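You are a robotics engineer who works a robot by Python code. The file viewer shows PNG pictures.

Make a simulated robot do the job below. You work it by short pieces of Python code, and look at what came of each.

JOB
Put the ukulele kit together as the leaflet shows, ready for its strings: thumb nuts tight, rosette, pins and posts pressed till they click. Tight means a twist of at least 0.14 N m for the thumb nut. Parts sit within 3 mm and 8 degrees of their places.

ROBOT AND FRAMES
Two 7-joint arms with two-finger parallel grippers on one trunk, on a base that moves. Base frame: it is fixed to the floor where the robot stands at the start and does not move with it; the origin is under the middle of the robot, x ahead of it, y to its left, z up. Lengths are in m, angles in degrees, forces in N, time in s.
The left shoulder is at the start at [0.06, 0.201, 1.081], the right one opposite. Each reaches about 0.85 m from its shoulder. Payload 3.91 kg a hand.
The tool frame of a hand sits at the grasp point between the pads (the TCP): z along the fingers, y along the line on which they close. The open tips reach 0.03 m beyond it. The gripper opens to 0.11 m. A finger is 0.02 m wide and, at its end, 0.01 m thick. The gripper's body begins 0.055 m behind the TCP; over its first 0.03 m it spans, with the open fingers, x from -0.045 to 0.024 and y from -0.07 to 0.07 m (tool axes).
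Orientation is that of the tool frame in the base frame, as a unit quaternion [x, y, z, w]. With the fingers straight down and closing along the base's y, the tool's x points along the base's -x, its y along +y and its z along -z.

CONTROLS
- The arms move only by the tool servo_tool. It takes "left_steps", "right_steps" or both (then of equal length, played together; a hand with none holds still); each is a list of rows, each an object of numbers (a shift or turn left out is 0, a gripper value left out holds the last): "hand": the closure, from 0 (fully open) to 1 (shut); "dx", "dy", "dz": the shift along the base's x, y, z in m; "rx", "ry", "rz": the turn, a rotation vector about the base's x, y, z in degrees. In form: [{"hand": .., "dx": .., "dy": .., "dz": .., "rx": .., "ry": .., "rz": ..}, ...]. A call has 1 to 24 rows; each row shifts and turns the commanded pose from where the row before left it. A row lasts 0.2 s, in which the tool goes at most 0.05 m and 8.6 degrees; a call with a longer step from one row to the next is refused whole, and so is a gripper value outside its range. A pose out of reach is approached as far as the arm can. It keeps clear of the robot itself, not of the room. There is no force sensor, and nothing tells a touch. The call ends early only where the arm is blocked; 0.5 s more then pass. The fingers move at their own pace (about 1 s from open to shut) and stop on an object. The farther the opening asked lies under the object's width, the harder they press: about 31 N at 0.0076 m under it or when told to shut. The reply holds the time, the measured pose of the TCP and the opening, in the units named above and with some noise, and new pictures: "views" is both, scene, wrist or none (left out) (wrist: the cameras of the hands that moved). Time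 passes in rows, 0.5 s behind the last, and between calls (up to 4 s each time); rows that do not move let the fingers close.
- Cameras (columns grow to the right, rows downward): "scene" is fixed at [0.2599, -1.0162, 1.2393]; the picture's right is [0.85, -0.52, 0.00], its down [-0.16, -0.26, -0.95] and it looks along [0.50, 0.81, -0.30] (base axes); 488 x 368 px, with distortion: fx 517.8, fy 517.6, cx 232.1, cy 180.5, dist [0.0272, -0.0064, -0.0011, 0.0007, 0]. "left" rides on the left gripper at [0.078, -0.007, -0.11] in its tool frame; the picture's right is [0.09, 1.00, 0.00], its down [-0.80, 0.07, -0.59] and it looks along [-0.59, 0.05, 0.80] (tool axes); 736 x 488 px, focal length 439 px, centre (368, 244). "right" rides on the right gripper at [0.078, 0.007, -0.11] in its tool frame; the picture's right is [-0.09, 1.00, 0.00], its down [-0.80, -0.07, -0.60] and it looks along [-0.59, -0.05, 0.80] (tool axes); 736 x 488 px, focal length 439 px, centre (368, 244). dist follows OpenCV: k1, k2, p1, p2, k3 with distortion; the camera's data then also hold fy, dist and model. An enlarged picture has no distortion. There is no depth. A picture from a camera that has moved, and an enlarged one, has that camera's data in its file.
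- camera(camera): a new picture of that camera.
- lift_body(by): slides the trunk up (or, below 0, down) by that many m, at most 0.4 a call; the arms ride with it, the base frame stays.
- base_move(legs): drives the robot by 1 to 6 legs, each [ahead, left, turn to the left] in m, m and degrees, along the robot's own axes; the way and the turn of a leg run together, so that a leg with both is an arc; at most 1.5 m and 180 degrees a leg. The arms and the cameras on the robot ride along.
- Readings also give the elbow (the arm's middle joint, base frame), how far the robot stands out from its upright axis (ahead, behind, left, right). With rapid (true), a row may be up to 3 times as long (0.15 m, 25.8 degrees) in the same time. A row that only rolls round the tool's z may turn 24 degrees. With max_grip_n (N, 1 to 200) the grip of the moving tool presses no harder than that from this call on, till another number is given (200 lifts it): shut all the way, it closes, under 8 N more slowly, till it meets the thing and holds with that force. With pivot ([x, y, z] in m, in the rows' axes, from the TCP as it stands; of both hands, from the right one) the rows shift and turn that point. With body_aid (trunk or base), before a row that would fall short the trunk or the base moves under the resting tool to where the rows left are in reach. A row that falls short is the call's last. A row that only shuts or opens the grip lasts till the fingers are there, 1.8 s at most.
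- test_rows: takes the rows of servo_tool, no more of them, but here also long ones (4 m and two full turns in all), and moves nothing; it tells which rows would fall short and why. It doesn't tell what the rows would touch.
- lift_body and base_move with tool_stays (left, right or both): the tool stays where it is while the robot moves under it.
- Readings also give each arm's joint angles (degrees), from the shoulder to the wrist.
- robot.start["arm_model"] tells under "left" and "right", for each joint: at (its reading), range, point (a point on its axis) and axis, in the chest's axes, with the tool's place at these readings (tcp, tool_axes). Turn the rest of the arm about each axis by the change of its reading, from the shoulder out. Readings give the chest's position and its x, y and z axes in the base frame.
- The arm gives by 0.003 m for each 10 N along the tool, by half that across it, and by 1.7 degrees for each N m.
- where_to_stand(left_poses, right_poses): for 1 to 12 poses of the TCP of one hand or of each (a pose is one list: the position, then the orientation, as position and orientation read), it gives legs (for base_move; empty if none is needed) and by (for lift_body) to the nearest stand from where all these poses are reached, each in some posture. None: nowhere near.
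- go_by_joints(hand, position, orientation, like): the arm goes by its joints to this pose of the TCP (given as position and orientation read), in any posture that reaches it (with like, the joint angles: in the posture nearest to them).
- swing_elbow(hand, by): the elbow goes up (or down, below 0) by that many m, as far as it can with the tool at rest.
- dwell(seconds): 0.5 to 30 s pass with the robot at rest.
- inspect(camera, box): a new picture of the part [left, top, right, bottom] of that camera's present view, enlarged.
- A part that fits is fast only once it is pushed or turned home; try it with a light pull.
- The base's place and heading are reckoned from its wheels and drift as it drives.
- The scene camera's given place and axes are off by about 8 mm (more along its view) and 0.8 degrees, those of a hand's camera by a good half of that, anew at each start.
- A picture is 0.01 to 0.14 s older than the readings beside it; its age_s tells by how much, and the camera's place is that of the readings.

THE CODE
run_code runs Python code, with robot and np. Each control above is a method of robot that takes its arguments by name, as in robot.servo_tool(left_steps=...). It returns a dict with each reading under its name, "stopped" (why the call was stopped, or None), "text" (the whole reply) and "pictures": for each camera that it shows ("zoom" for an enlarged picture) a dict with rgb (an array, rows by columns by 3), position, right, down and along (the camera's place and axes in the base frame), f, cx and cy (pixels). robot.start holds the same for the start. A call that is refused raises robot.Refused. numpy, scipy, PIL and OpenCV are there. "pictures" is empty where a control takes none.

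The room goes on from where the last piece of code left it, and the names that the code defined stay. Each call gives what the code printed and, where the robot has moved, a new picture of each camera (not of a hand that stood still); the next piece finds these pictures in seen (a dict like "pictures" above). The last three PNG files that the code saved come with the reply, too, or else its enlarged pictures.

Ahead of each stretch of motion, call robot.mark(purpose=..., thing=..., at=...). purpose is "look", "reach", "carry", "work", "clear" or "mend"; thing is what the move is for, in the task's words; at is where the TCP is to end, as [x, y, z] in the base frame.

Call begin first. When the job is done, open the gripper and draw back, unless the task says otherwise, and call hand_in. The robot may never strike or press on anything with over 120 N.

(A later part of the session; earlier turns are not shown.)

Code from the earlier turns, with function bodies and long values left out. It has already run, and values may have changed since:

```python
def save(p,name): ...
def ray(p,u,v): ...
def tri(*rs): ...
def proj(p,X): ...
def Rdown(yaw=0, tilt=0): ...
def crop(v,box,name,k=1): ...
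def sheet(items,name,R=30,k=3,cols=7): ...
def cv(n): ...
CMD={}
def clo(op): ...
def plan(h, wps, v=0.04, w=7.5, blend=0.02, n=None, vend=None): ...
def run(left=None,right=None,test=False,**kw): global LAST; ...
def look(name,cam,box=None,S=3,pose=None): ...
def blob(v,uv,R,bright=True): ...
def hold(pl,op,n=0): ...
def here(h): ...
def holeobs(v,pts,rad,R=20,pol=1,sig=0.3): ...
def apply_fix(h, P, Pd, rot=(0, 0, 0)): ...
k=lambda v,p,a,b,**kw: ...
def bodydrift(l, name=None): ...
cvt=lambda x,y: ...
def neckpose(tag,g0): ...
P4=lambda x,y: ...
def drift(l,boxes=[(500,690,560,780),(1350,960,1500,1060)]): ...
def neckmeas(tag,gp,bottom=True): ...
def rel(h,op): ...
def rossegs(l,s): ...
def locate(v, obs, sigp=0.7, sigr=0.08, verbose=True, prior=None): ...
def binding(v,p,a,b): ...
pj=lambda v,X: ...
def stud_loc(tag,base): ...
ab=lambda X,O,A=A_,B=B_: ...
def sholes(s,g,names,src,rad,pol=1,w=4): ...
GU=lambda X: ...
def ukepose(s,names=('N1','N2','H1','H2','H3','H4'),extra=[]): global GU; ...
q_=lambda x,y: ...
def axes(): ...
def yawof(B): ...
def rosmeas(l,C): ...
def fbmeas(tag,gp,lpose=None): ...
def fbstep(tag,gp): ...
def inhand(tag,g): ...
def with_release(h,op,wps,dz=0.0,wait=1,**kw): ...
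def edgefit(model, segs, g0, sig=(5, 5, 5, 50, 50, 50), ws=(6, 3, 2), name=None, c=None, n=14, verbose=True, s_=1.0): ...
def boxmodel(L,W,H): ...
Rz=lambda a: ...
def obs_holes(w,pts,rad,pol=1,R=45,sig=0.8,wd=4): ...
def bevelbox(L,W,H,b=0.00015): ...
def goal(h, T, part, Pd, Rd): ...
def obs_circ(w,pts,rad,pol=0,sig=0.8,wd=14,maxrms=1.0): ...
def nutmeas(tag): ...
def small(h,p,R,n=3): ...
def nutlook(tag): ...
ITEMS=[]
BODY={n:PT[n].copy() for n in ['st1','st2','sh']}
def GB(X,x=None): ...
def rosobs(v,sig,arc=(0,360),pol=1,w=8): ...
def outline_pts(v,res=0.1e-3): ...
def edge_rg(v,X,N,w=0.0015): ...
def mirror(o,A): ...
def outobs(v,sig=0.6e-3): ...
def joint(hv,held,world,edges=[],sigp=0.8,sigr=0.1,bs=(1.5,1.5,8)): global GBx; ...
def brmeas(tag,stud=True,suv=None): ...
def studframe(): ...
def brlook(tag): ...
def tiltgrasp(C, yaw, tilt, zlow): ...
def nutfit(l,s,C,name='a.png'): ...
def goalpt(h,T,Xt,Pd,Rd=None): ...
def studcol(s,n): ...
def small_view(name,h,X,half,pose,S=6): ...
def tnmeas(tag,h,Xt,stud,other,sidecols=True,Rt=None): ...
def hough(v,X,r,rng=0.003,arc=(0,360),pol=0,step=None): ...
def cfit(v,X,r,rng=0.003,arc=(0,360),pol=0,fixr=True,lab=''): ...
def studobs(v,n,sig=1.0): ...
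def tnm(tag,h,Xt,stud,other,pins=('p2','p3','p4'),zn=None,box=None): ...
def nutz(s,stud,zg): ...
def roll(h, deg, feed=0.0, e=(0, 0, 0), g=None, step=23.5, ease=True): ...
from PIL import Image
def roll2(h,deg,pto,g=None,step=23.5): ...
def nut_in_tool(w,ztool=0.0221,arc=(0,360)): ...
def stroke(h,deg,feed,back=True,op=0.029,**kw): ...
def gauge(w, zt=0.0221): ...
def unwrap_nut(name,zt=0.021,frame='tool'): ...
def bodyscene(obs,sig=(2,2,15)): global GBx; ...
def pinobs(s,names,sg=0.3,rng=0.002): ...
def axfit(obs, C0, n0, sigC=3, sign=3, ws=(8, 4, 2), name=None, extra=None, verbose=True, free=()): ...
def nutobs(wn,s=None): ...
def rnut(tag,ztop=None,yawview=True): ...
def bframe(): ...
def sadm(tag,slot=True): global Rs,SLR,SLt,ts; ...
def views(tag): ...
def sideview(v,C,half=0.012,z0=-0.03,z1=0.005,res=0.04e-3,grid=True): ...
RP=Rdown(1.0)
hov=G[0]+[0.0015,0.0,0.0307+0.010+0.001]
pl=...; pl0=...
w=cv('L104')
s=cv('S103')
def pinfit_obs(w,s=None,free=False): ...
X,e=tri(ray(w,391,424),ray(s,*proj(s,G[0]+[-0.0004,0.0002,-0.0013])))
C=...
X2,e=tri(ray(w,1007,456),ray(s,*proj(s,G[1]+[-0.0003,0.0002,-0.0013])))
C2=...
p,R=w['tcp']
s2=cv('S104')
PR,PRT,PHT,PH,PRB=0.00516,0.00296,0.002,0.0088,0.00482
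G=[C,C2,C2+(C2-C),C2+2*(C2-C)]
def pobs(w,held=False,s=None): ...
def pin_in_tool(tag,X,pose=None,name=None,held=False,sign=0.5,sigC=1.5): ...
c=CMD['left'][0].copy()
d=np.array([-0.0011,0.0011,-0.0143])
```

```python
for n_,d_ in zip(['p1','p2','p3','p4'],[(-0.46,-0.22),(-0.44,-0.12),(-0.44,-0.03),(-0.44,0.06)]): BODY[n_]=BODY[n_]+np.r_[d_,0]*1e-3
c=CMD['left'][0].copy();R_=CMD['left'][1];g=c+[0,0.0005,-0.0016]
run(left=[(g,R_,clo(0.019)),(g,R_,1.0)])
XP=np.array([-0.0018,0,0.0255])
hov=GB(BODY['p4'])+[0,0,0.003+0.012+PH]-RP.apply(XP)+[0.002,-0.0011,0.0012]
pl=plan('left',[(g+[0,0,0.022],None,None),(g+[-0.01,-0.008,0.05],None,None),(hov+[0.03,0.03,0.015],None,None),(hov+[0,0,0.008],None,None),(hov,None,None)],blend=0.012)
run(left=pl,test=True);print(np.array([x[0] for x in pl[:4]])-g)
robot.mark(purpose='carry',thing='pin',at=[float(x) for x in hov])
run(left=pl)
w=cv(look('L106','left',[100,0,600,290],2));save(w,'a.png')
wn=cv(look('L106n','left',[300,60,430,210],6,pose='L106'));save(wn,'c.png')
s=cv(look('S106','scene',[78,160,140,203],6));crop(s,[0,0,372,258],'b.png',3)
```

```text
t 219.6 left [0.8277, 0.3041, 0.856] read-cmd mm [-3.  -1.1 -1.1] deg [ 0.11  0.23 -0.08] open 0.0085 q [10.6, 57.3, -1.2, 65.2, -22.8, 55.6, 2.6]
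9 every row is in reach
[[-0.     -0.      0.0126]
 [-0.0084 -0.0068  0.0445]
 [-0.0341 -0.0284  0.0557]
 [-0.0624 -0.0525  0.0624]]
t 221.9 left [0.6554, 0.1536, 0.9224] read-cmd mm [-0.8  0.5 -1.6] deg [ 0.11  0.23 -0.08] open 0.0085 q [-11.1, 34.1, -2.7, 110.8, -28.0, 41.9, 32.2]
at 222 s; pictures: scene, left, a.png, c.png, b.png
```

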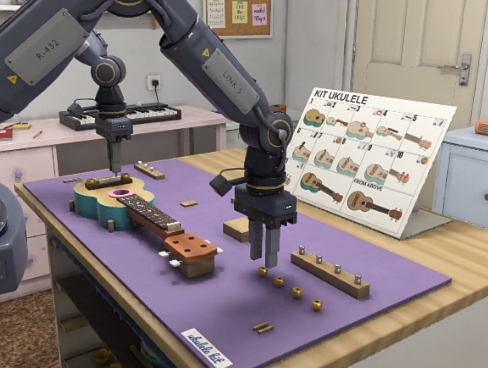

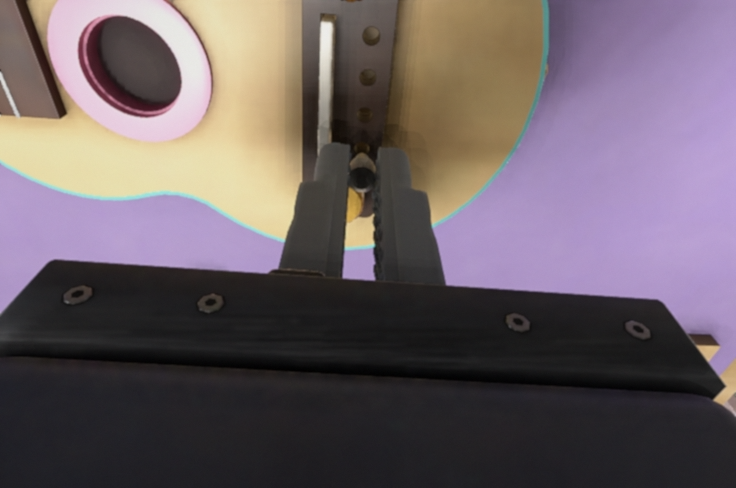

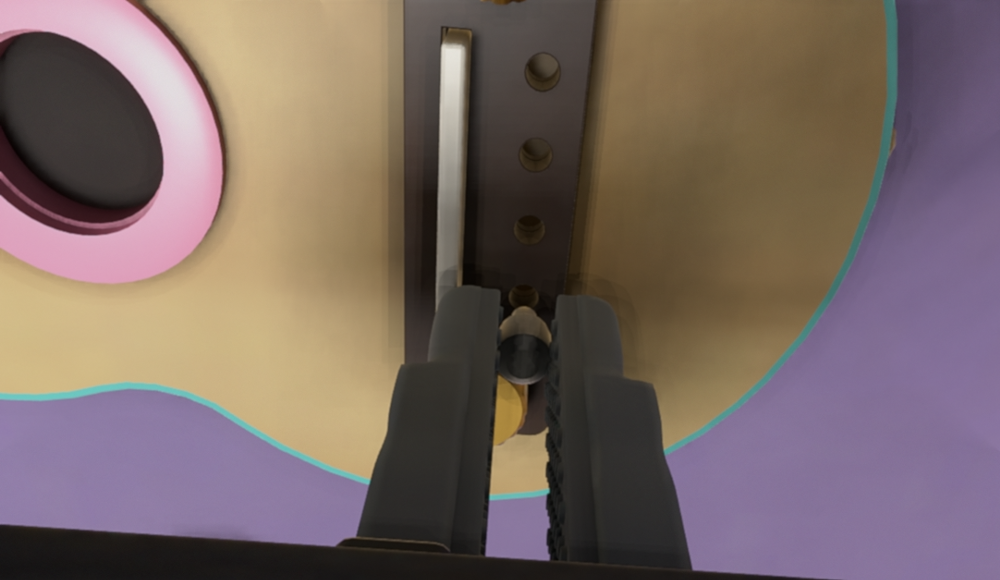

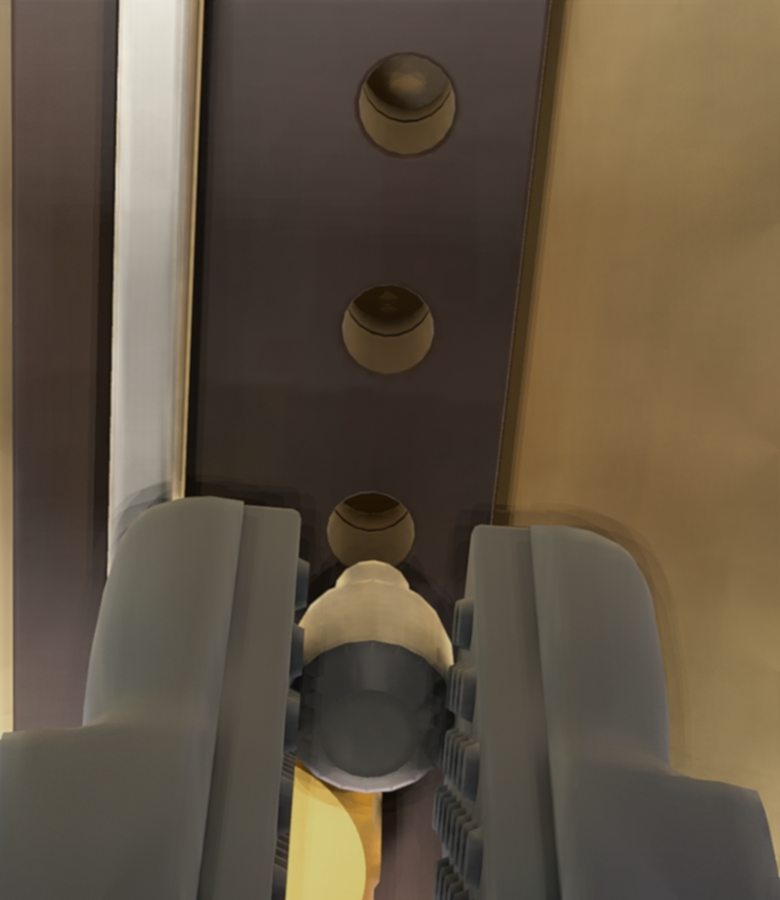

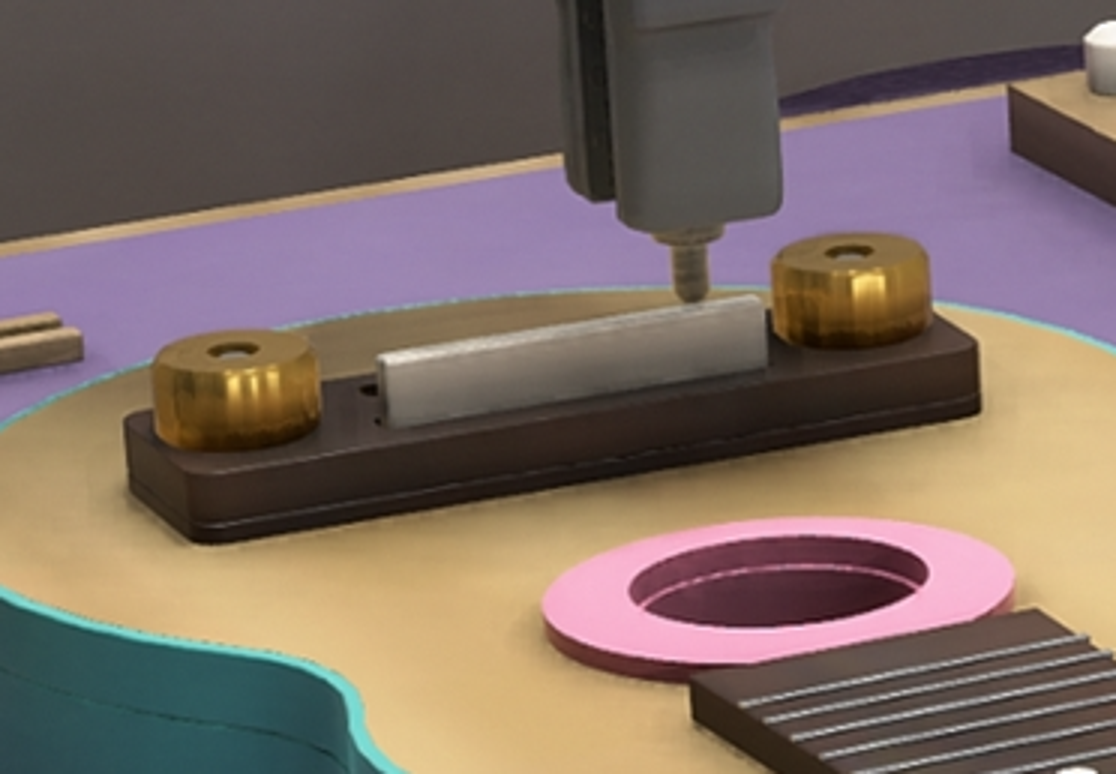

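```python
def lpose(tag,holes,extra=[]):
    w=cv('L'+tag);wn=cv('L'+tag+'n');s=cv('S'+tag)
    T=joint('L'+tag,[],[rosobs(s,0.4,w=4)],outobs(w),bs=(0.3,0.3,2)) if False else None
    ob=[rosobs(s,0.4,w=4)]+[(wn,BODY[n],cfit(wn,GB(BODY[n]),0.00293,rng=0.003,pol=-1,lab=n)['uv'],0.7) for n in holes]+extra
    return joint('L'+tag,[],ob,outobs(w),bs=(0.3,0.3,2))
T=lpose('106',['p2','p3'])
wn=cv('L106n');s=cv('S106')
m=cfit(wn,GB(BODY['p4']),0.00293,rng=0.001,pol=-1,arc=(90,270),lab='p4');print('p4 off',((m['C']-GB(BODY['p4']))*1000).round(2))
sheet(ITEMS,'b.png',R=40,k=3,cols=6);ITEMS.clear()
def hpobs(w):
    return [dict(v=w,r=PR,h=0,arc=(40,140),n=24),dict(v=w,r=PR,h=0,arc=(215,325),n=20,pol=1),dict(v=w,r=PRT,h=PHT,n=24,wt=0.4),dict(v=w,r=PRB,h=-PH,arc=(205,240),n=8,pol=-1),dict(v=w,r=PRB,h=-PH,arc=(300,335),n=8,pol=-1)]
X0=T[0]+T[1]@XP;C,n=axfit(hpobs(wn),X0,[0,0,1],sigC=1,sign=2,ws=(12,6,3),name='a.png')
print('tool',(T[1].T@(C-T[0])*1000).round(2),'shoulder-hole',((C-GB(BODY['p4']))*1000).round(2))
Image.fromarray(sideview(s,C,0.010,-0.021,0.001,0.03e-3)).save('c.png')
```

```text
tcp [0.6559 0.1546 0.9231] corr [ 0.06  0.83  0.82 -1.24 -0.61  0.97] tcp-cmd [-0.24  1.49 -0.89] body [  1.37   0.43 -32.31] res/sig [-0.0, 0.7, 0.2, -0.2, -0.0, 0.0] edges 43 0.29
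p4 off [-0.02 -0.    0.  ]
C [0.6573 0.1545 0.8971] tilt deg [0.33 0.12] sd [0.16 0.03 0.29 0.23 0.31] free [] med [0.0, 0.1, 0.0, 0.1, 0.1] mad [0.2, 0.2, 0.2, 0.3, 0.2]
tool [-1.42 -0.08 26.02] shoulder-hole [ 1.21  0.32 23.59]
at 222 s; pictures: b.png, a.png, c.png
```

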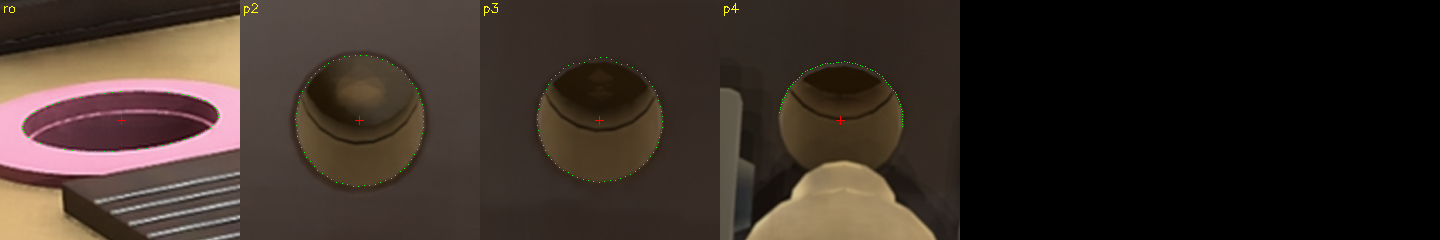

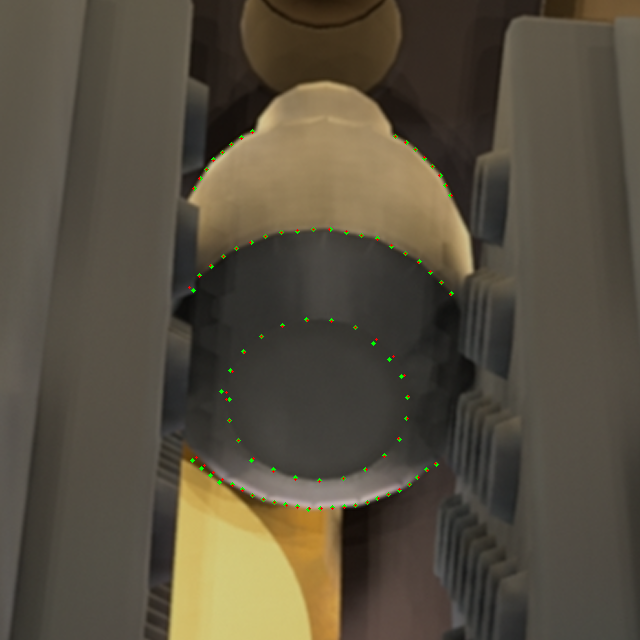

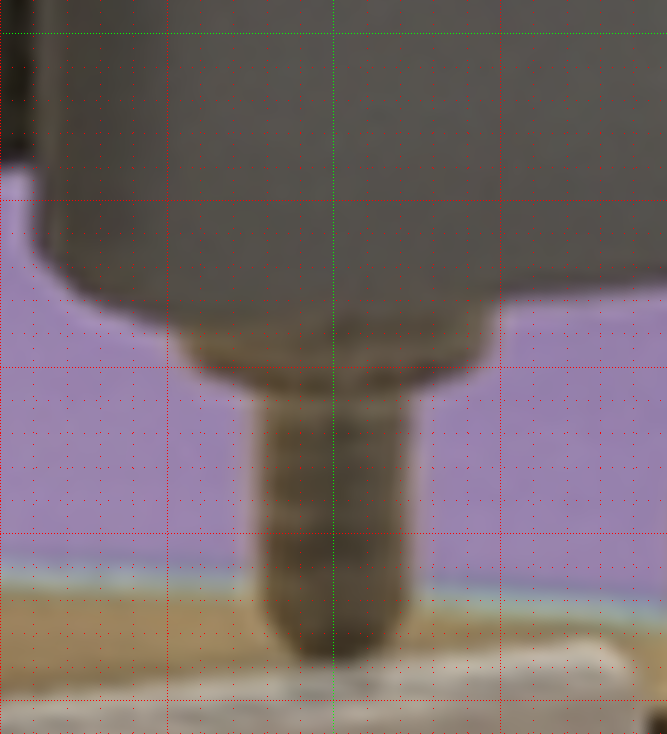

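```python
XP=T[1].T@(C-T[0])
def descend(h,d,first=0.003,v=0.003):
    c,R_,g_=CMD[h];d=np.array(d);n=max(1,int(np.ceil((abs(d[2])-first)/v)))
    return [(c+[d[0],d[1],-first*0.4],R_,g_),(c+[d[0],d[1],-first],R_,g_)]+[(c+[d[0],d[1],-first-(abs(d[2])-first)*(i+1)/n],R_,g_) for i in range(n)]
pl=descend('left',[-0.0011,-0.0003,-0.0098])
robot.mark(purpose='carry',thing='pin',at=[float(x) for x in pl[-1][0]])
run(left=pl)
def pviews(tag):
    look('L'+tag,'left',[100,0,600,290],2);look('L'+tag+'n','left',[300,60,430,210],6,pose='L'+tag);s=cv(look('S'+tag,'scene',[78,160,140,203],6));crop(s,[0,0,372,258],'b.png',3)
def pmeas(tag,hole,holes,name='a.png'):
    global XP
    T=lpose(tag,holes);ITEMS.clear();wn=cv('L'+tag+'n')
    C,n=axfit(hpobs(wn),T[0]+T[1]@XP,[0,0,1],sigC=0.7,sign=2,ws=(12,6,3),name=name);H=GB(BODY[hole])
    Xt=T[1].T@(C-T[0]);tip=(C-n*0.0184-H)*1000
    print('tool',(Xt*1000).round(2),'shoulder-hole',((C-H)*1000).round(2),'tip',tip.round(2),'fingertips over bridge',round((T[0][2]-0.0307-0.8735)*1000,2));return T,C,n,Xt
pviews('107');T,C,n,Xt=pmeas('107','p4',['p2','p3'])
```

```text
t 223.4 left [0.6545, 0.1517, 0.9141] read-cmd mm [-0.6 -1.1 -0.1] deg [ 0.11  0.12 -0.08] open 0.0087 q [-11.2, 35.2, -3.1, 111.4, -28.6, 40.1, 32.8]
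tcp [0.6536 0.1534 0.9142] corr [-0.73  1.03  0.16 -1.38 -0.23  0.47] tcp-cmd [-1.45  0.62  0.03] body [  1.46   0.42 -33.12] res/sig [0.1, 0.7, 0.3, -0.2, 0.0, 0.1] edges 43 0.33
C [0.6547 0.1534 0.8881] tilt deg [-4.58 -2.61] sd [0.14 0.03 0.27 0.25 0.27] free [] med [0.0, 0.0, -0.0, -0.0, 0.2] mad [0.2, 0.3, 0.2, 0.1, 0.4]
tool [-1.1  -0.08 26.12] shoulder-hole [-1.46 -0.82 14.61] tip [ 0.01  0.02 -3.72] fingertips over bridge 10.04
at 223 s; pictures: scene, left, b.png, a.png
```

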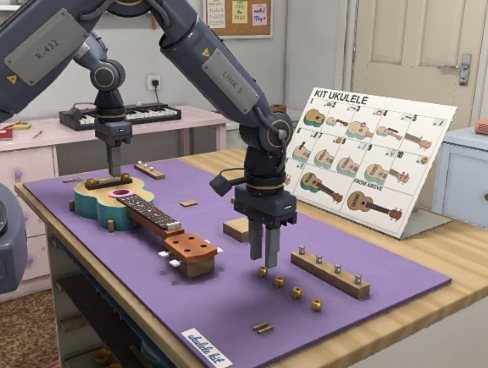

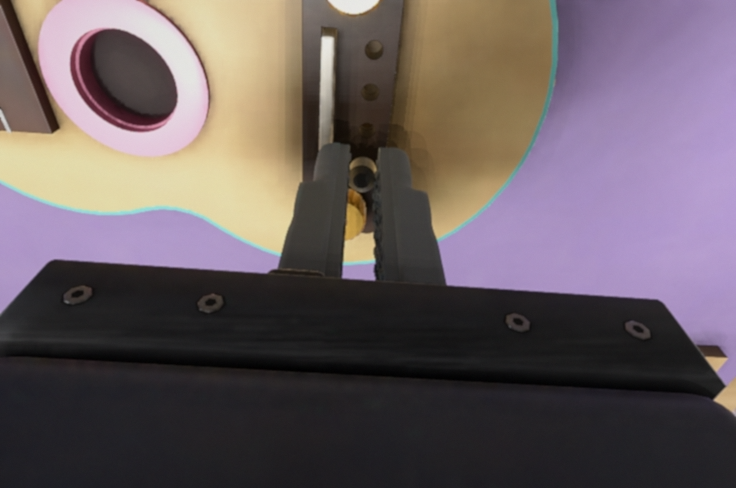

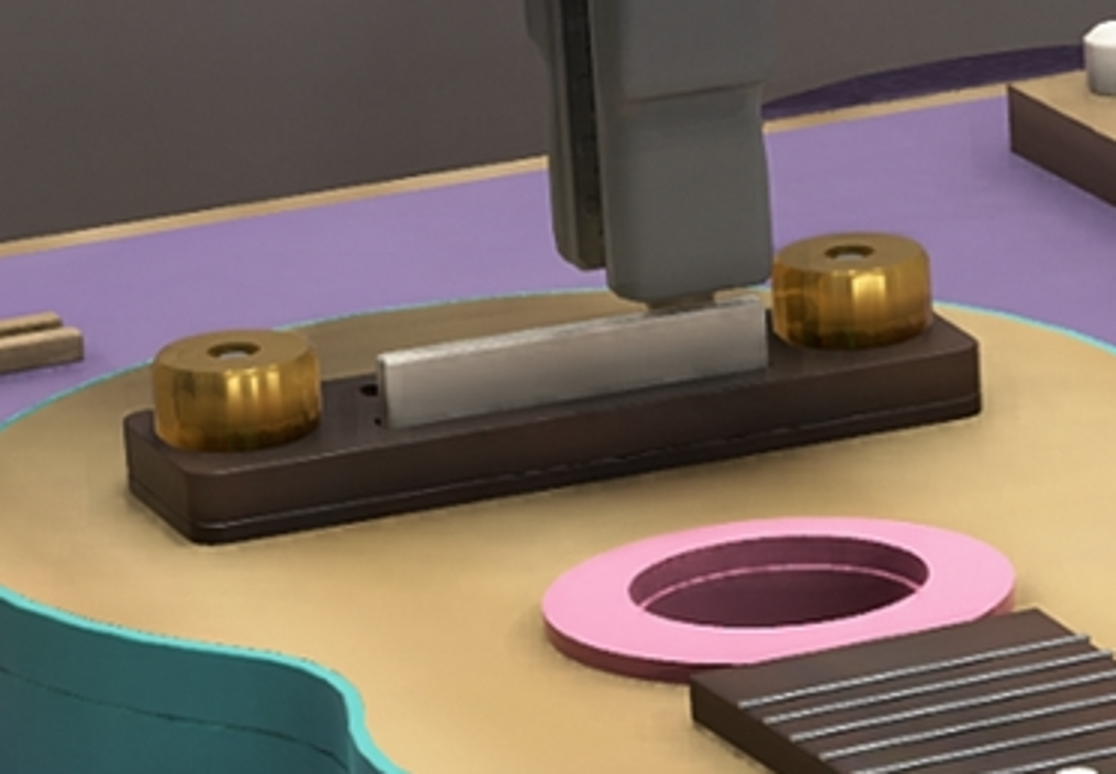

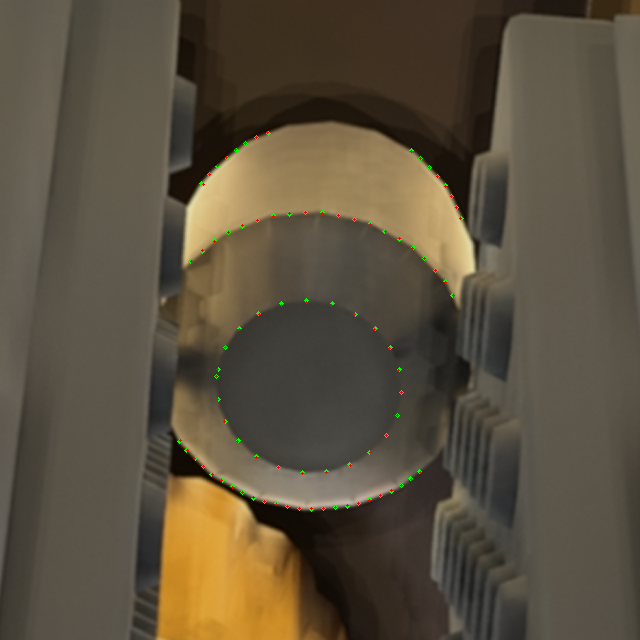

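```python
c=CMD['left'][0].copy();R_=CMD['left'][1];g=c+[0.0011,0.0006,-0.001]
run(left=small('left',g,R_,2))
pviews('108');T,C,n,Xt=pmeas('108','p4',['p2','p3'])
```

```text
t 223.9 left [0.6546, 0.1518, 0.9136] read-cmd mm [-1.6 -1.6  0.4] deg [-0.    0.23 -0.08] open 0.0087 q [-11.0, 35.3, -3.1, 111.3, -28.4, 40.2, 32.5]
tcp [0.6538 0.1535 0.9138] corr [-0.33  1.42  0.65 -1.09 -0.3   0.41] tcp-cmd [-2.38  0.08  0.55] body [  1.5    0.37 -33.85] res/sig [0.1, 0.8, 0.3, -0.2, -0.0, 0.1] edges 44 0.3
C [0.6548 0.1534 0.8877] tilt deg [-4.49 -2.49] sd [0.14 0.03 0.27 0.25 0.27] free [] med [-0.0, 0.0, -0.0, -0.0, 0.2] mad [0.2, 0.3, 0.2, 0.1, 0.4]
tool [-1.09 -0.08 26.1 ] shoulder-hole [-1.39 -0.75 14.15] tip [ 0.05  0.05 -4.18] fingertips over bridge 9.57
at 224 s; pictures: scene, b.png, a.png
```

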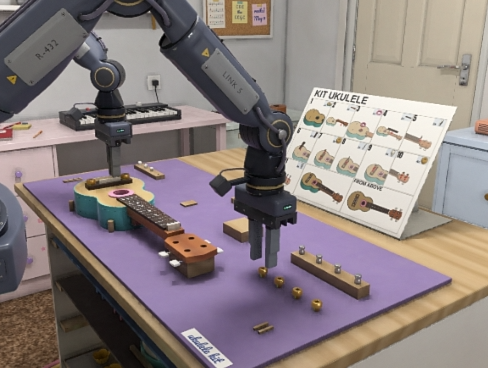

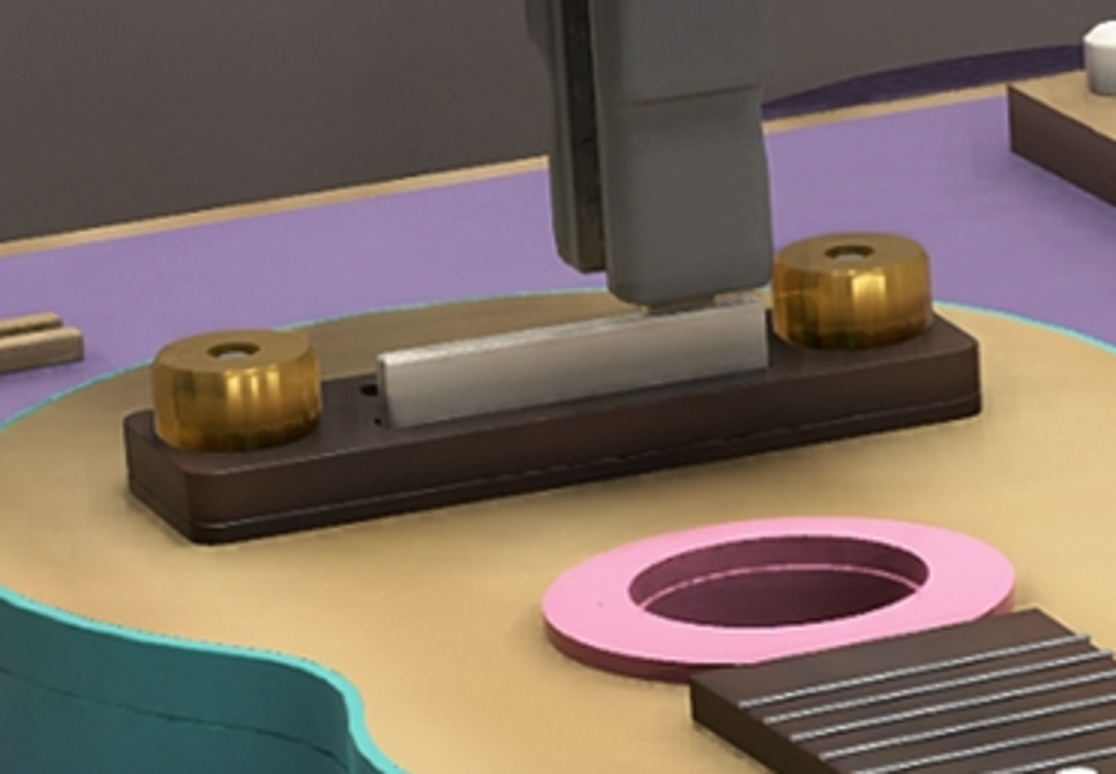

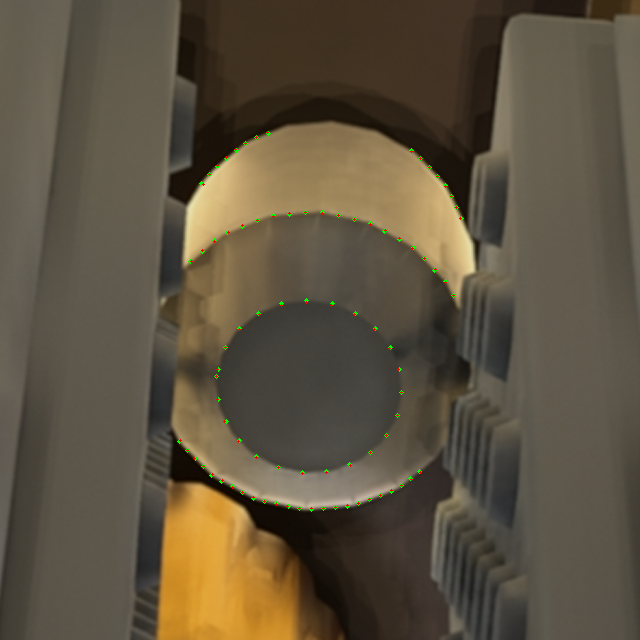

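```python
robot.mark(purpose='clear',thing='pin',at=[float(x) for x in CMD['left'][0]])
run(left=rel('left',0.016))
pviews('109')
def pfree(tag,hole,holes,h0,name='a.png',rng=0.004):
    T=lpose(tag,holes);ITEMS.clear();wn=cv('L'+tag+'n');H=GB(BODY[hole])
    best=None
    for h in h0:
        m=cfit(wn,H+[0,0,h],PR,rng=0.0015);ITEMS.clear()
        if best is None or m['rms']<best['rms']: best=m
    C,n=axfit(pobs(wn),best['C'],[0,0,1],sigC=1.5,sign=2,ws=(10,5,3),name=name)
    print('shoulder-hole',((C-H)*1000).round(2),'tip',((C-n*0.0184-H)*1000).round(2),'in tool',(T[1].T@(C-T[0])*1000).round(2),'fingertips over bridge',round((T[0][2]-0.0307-0.8735)*1000,2));return T,C,n
save(cv('L109n'),'c.png')
```

```text
t 224.7 left [0.6541, 0.1546, 0.9133] read-cmd mm [-2.1  1.2  0.1] deg [-0.23 -0.12 -0.08] open 0.0159 q [-11.0, 35.3, -3.2, 111.5, -28.7, 39.7, 32.7]
at 225 s; pictures: scene, left, b.png, c.png
```

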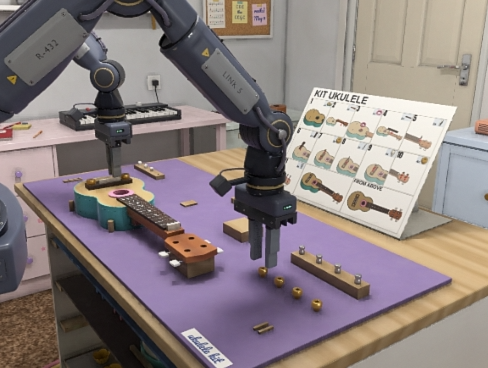

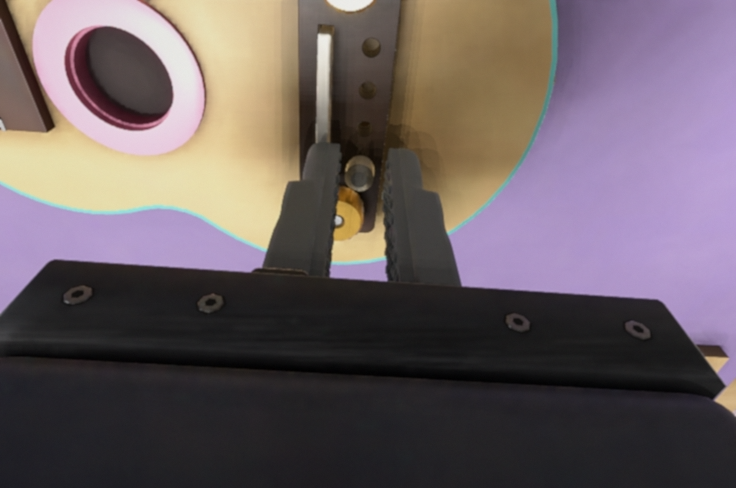

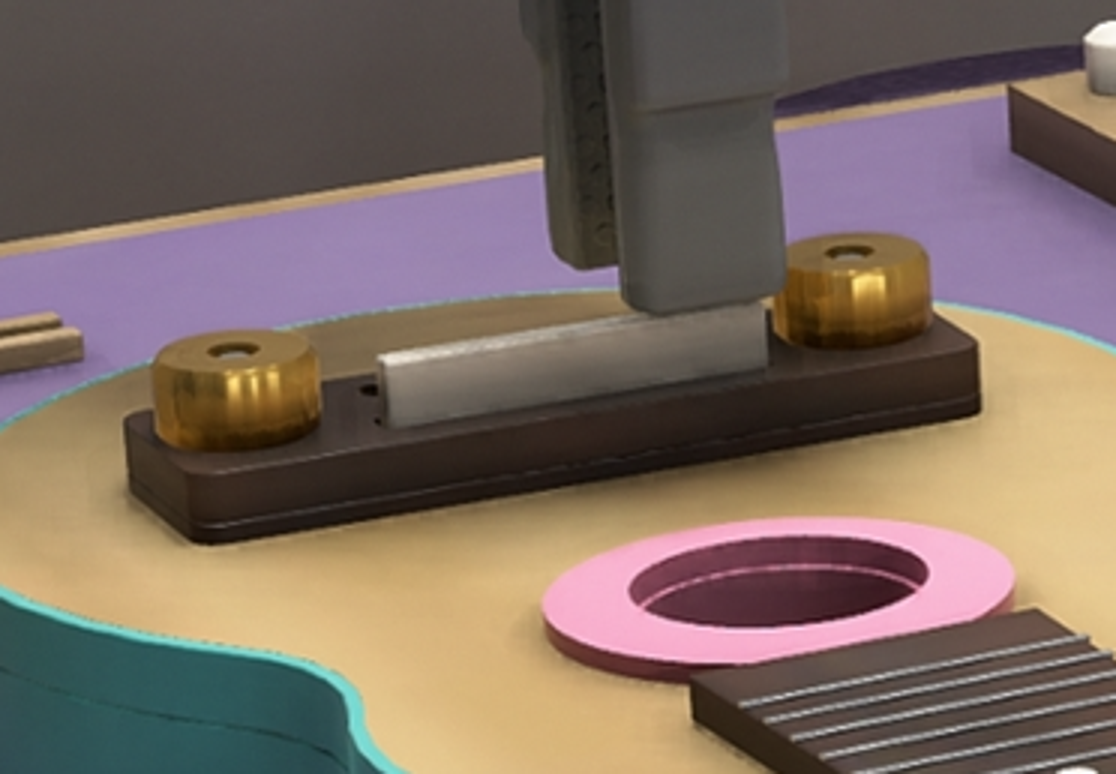

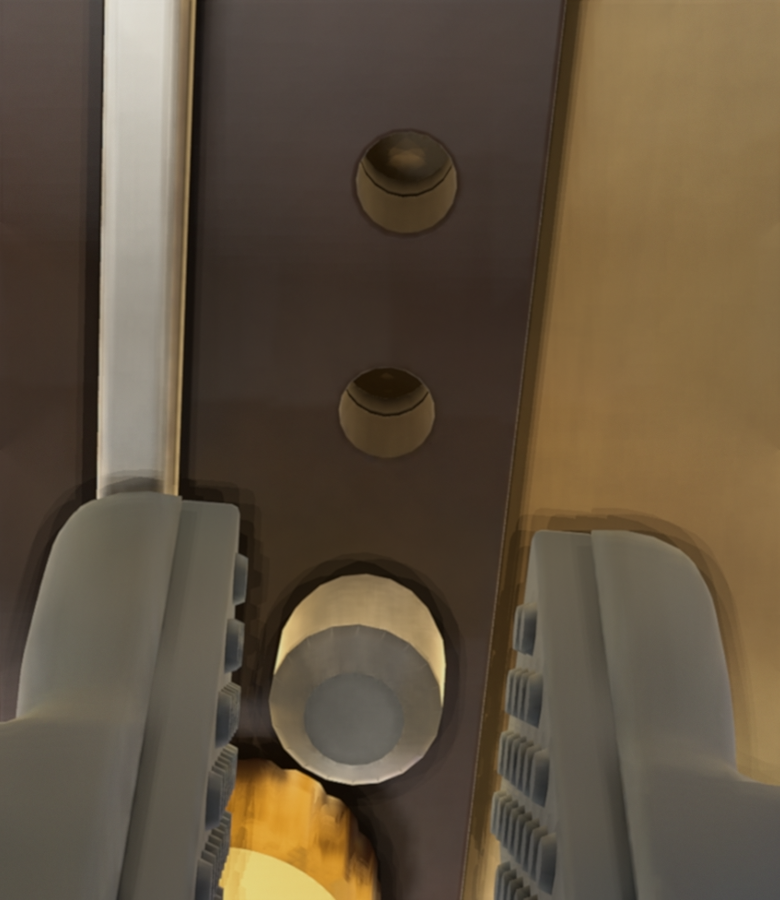

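```python
T=lpose('109',['p2','p3']);ITEMS.clear();wn=cv('L109n');H=GB(BODY['p4'])
C,n=axfit(pobs(wn),C,n,sigC=1.5,sign=2,ws=(12,6,3),name='a.png')
print('shoulder-hole',((C-H)*1000).round(2),'tip',((C-n*0.0184-H)*1000).round(2),'in tool',(T[1].T@(C-T[0])*1000).round(2),'fingertips over bridge',round((T[0][2]-0.0307-0.8735)*1000,2))
```

```text
tcp [0.6544 0.1546 0.9132] corr [-0.23  0.25 -0.08 -0.71  0.03 -0.09] tcp-cmd [-1.75  1.2  -0.04] body [  1.53   0.46 -33.8 ] res/sig [0.1, 0.6, 0.2, -0.0, -0.1, 0.0] edges 44 0.25
C [0.6549 0.1535 0.8877] tilt deg [-4.27 -2.28] sd [0.19 0.03 0.33 0.28 0.29] free [] med [0.0, 0.2, -0.0, -0.0] mad [0.2, 0.2, 0.1, 0.2]
shoulder-hole [-1.37 -0.69 14.19] tip [ 0.    0.04 -4.15] in tool [-0.37 -0.99 25.48] fingertips over bridge 8.98
at 225 s; pictures: a.png
```

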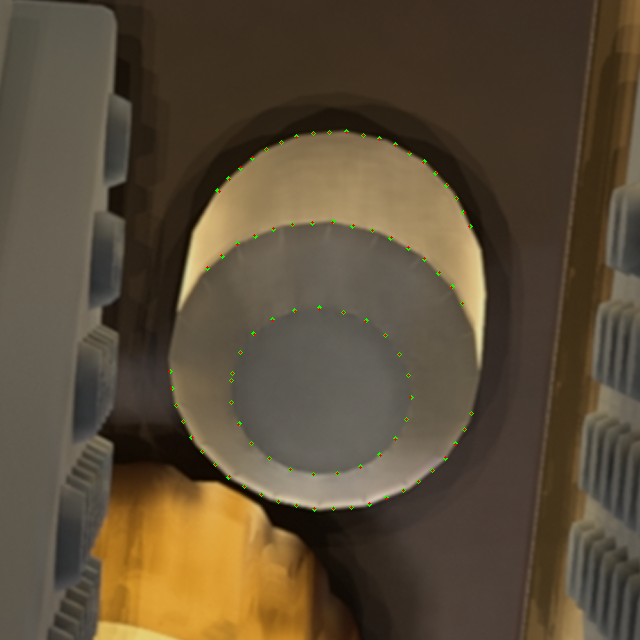

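```python
def press_top(h,up,lat,down,n=5,purpose_thing='pin'):
    c,R_,g_=CMD[h];lat=np.r_[lat,0]
    pl=[(c+[0,0,up*0.5],R_,g_),(c+lat+[0,0,up],R_,g_),(c+lat+[0,0,up],R_,1.0)]
    pl+=[(c+lat+[0,0,up-down*(i+1)/n],R_,1.0) for i in range(n)]
    return pl
# fingertips now 9.0 over the bridge; pin top 16.2 now, about 11.0 when home
pl=press_top('left',0.0097,[-0.0005,-0.0005],0.0187-0.011+0.0075,n=6)
robot.mark(purpose='work',thing='pin',at=[float(x) for x in pl[-1][0]+[0,0,0.0075]])
run(left=pl)
pviews('110');T=lpose('110',['p2']);ITEMS.clear();print('fingertips over bridge',round((T[0][2]-0.0307-0.8735)*1000,2),(T[0]-GB(BODY['p4']))*1000);save(cv('L110n'),'c.png')
```

```text
t 227.6 left [0.6553, 0.1542, 0.9152] read-cmd mm [-0.4  1.3  7.5] deg [ 0.12 -0.46 -0.08] open 0.0 q [-11.3, 35.2, -3.4, 111.4, -28.8, 39.6, 32.8]
tcp [0.655  0.154  0.9146] corr [-0.17  0.21  0.09 -1.05 -0.16  0.07] tcp-cmd [-0.66  1.1   6.87] body [  1.55   0.52 -33.93] res/sig [0.1, 0.4, 0.2, -0.0] edges 40 0.27
fingertips over bridge 10.39 [-1.2422 -0.2605 41.0715]
at 228 s; pictures: scene, left, b.png, c.png
```

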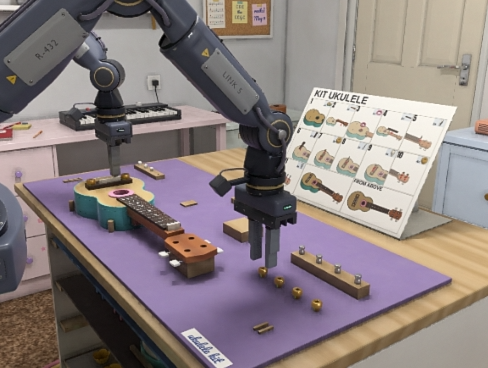

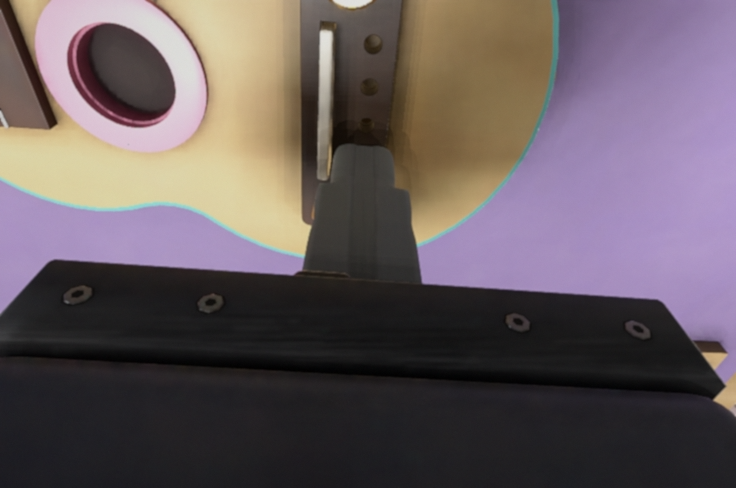

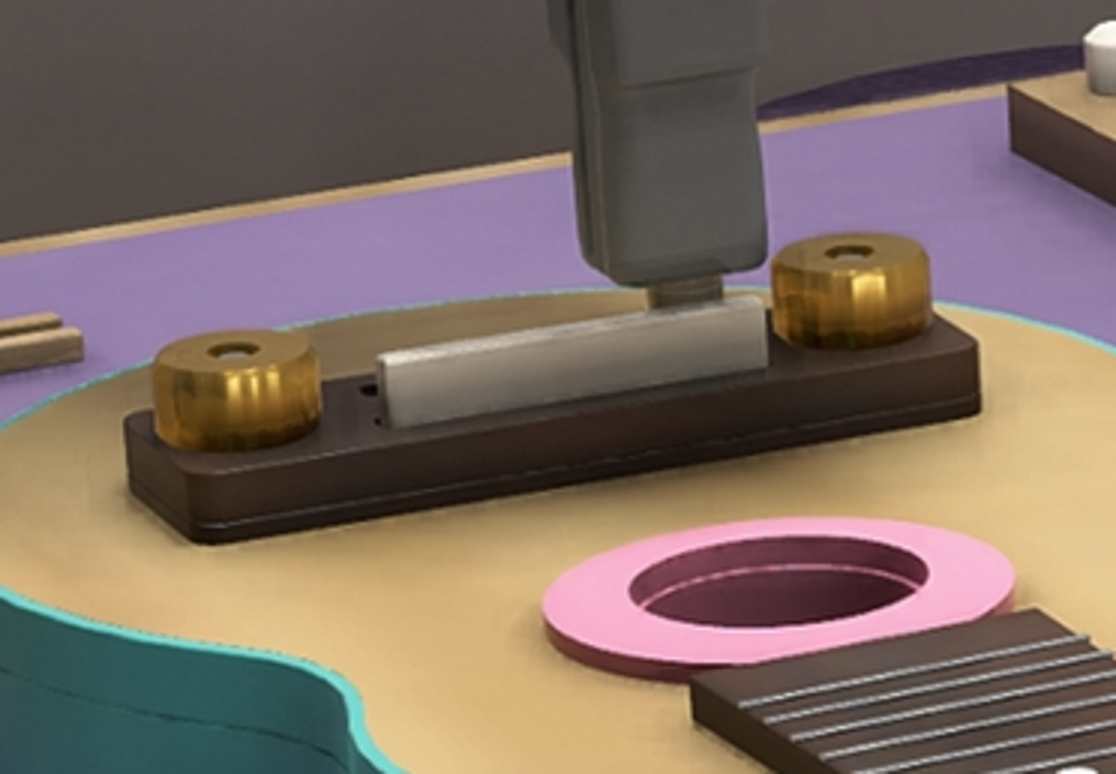

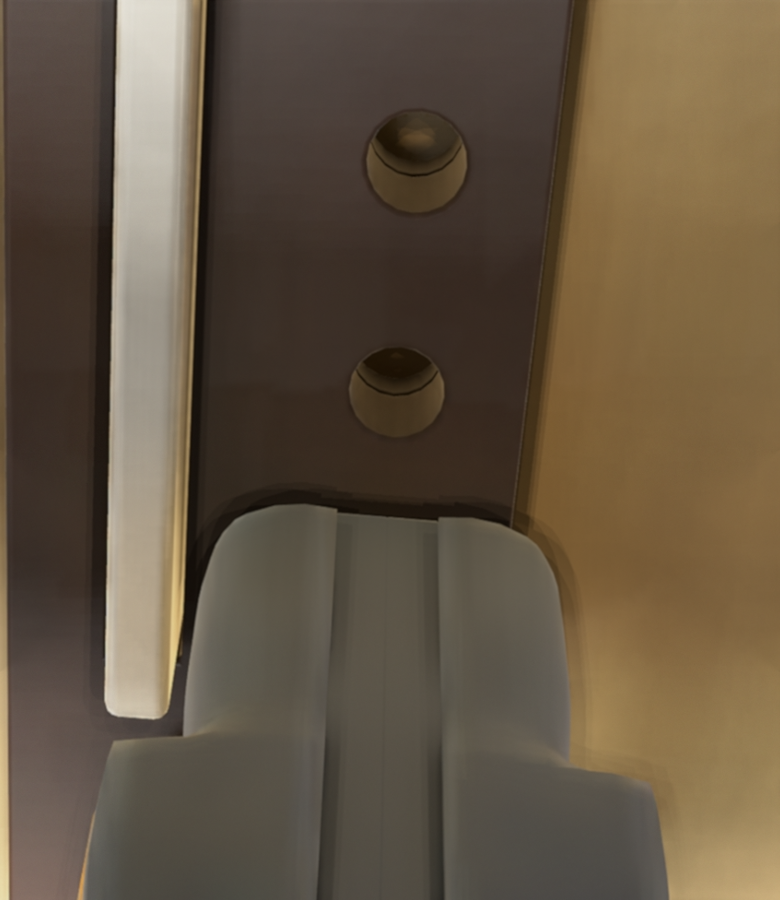

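```python
ERR=np.array([-0.0019,0.0003,-0.0022])
def to_pin(i,xoff,lift=0.028):
    c=CMD['left'][0].copy();hov=G[i]+[-xoff,0,0.0255+0.0135]-ERR
    pl=plan('left',[(c+[0,0,0.012],None,0.0),(c+[0,0,lift],None,0.020),(hov+[-0.04,-0.04,0.055],None,None),(hov+[0,0,0.014],None,None),(hov,None,None)],blend=0.015)
    run(left=pl,test=True);robot.mark(purpose='reach',thing='pin',at=[float(x) for x in hov]);run(left=pl)
to_pin(1,-0.002)
s=cv(look('S111','scene',[78,160,140,203],6));crop(s,[0,0,372,258],'b.png',3)
Image.fromarray(sideview(s,GB(BODY['p4']),0.010,0.002,0.015,0.03e-3)).save('c.png')
Xt,nt=pin_in_tool('111',G[1],name='a.png',sigC=0.7)
```

```text
10 every row is in reach
t 230.1 left [0.8311, 0.345, 0.8667] read-cmd mm [-1.8 -0.1 -3.8] deg [-0.11 -0.   -0.08] open 0.0201 q [14.0, 56.5, -1.1, 61.7, -21.6, 58.3, -2.7]
C [0.8284 0.3452 0.8287] tilt deg [-0.2  -0.06] sd [0.16 0.02 0.32 0.27 0.25] free [] med [0.2, 0.2, -0.0, 0.1] mad [0.3, 0.2, 0.1, 0.2]
pin in tool [ 3.09  0.72 38.16] tcp-cmd [-1.5 -0.5 -3.7]
at 230 s; pictures: scene, left, b.png, c.png, a.png
```

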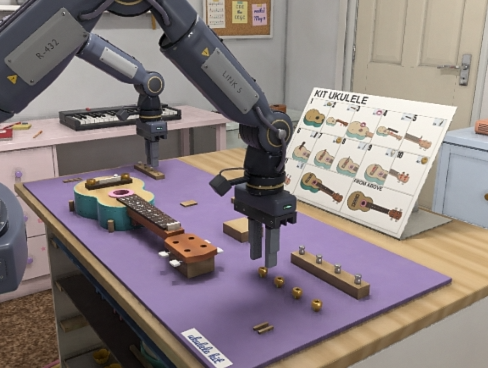

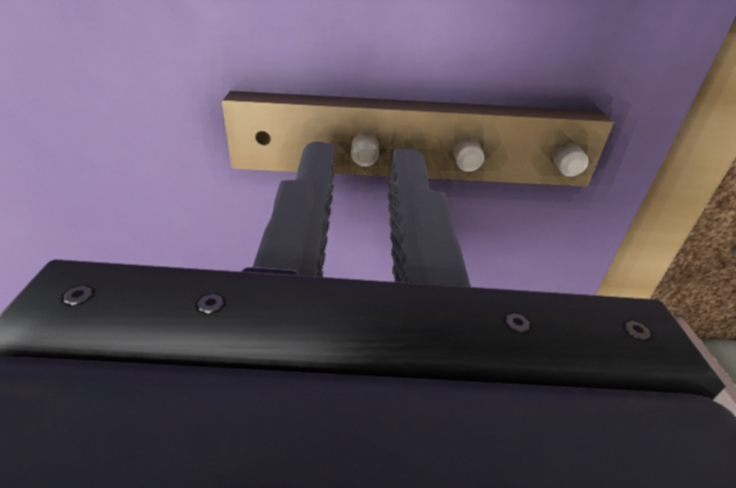

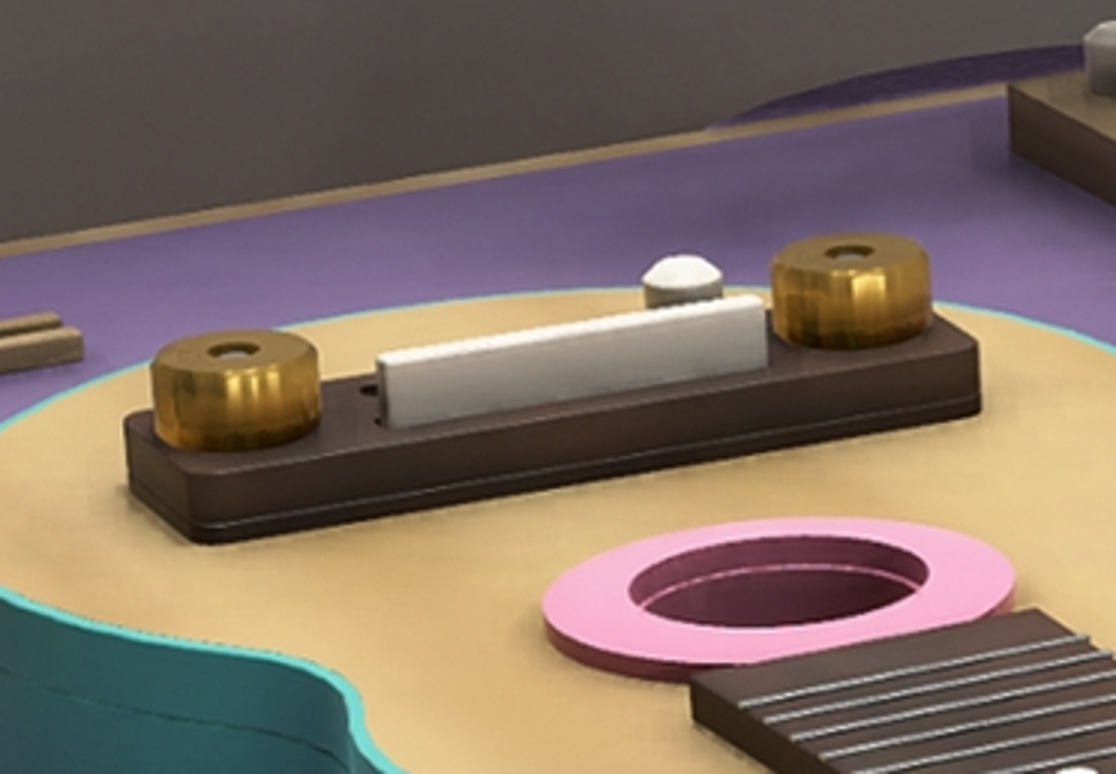

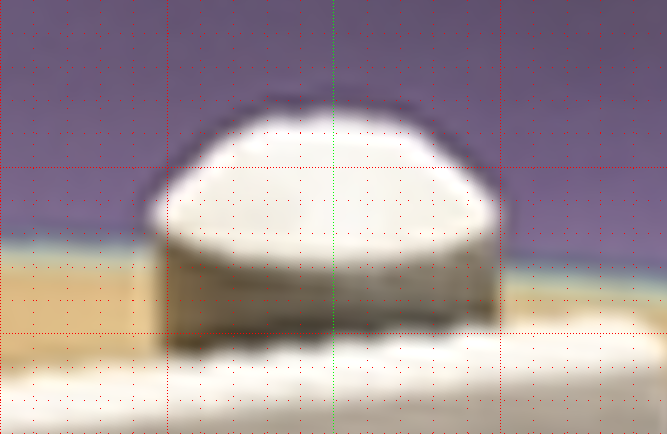

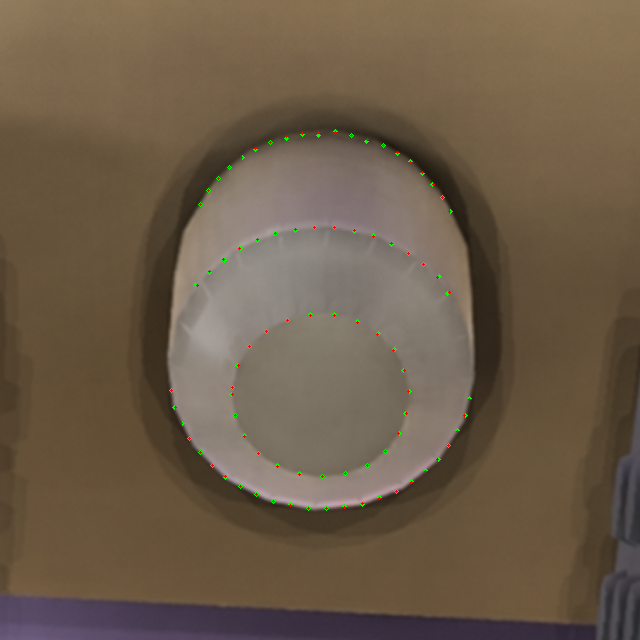

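```python
def pin_down(i,Xt,xwant,tag,zwant=0.0254,extra=0.001):
    c=CMD['left'][0].copy();d=np.array([-(Xt[0]-xwant)*0.8,Xt[1],-(Xt[2]-zwant)-extra])
    robot.mark(purpose='reach',thing='pin',at=[float(x) for x in c+d])
    run(left=plan('left',[(c+d*[1,1,0.3],None,0.020),(c+d,None,0.020)],v=0.012,blend=0.003))
    return pin_in_tool(tag,G[i],name='a.png',sigC=0.7)
Xt,nt=pin_down(1,Xt,0.002,'112')
```

```text
t 230.9 left [0.8285, 0.3462, 0.8529] read-cmd mm [-3.6  0.3 -3.9] deg [-0.11 -0.   -0.08] open 0.0201 q [14.6, 57.7, -1.3, 62.0, -21.7, 56.7, -2.8]
C [0.8279 0.3445 0.8293] tilt deg [-0.04 -0.03] sd [0.15 0.03 0.28 0.24 0.26] free [] med [0.1, 0.0, -0.1, 0.0] mad [0.2, 0.2, 0.1, 0.3]
pin in tool [ 1.52 -1.07 24.07] tcp-cmd [-2.7 -0.2 -3.5]
at 231 s; pictures: scene, left, a.png
```

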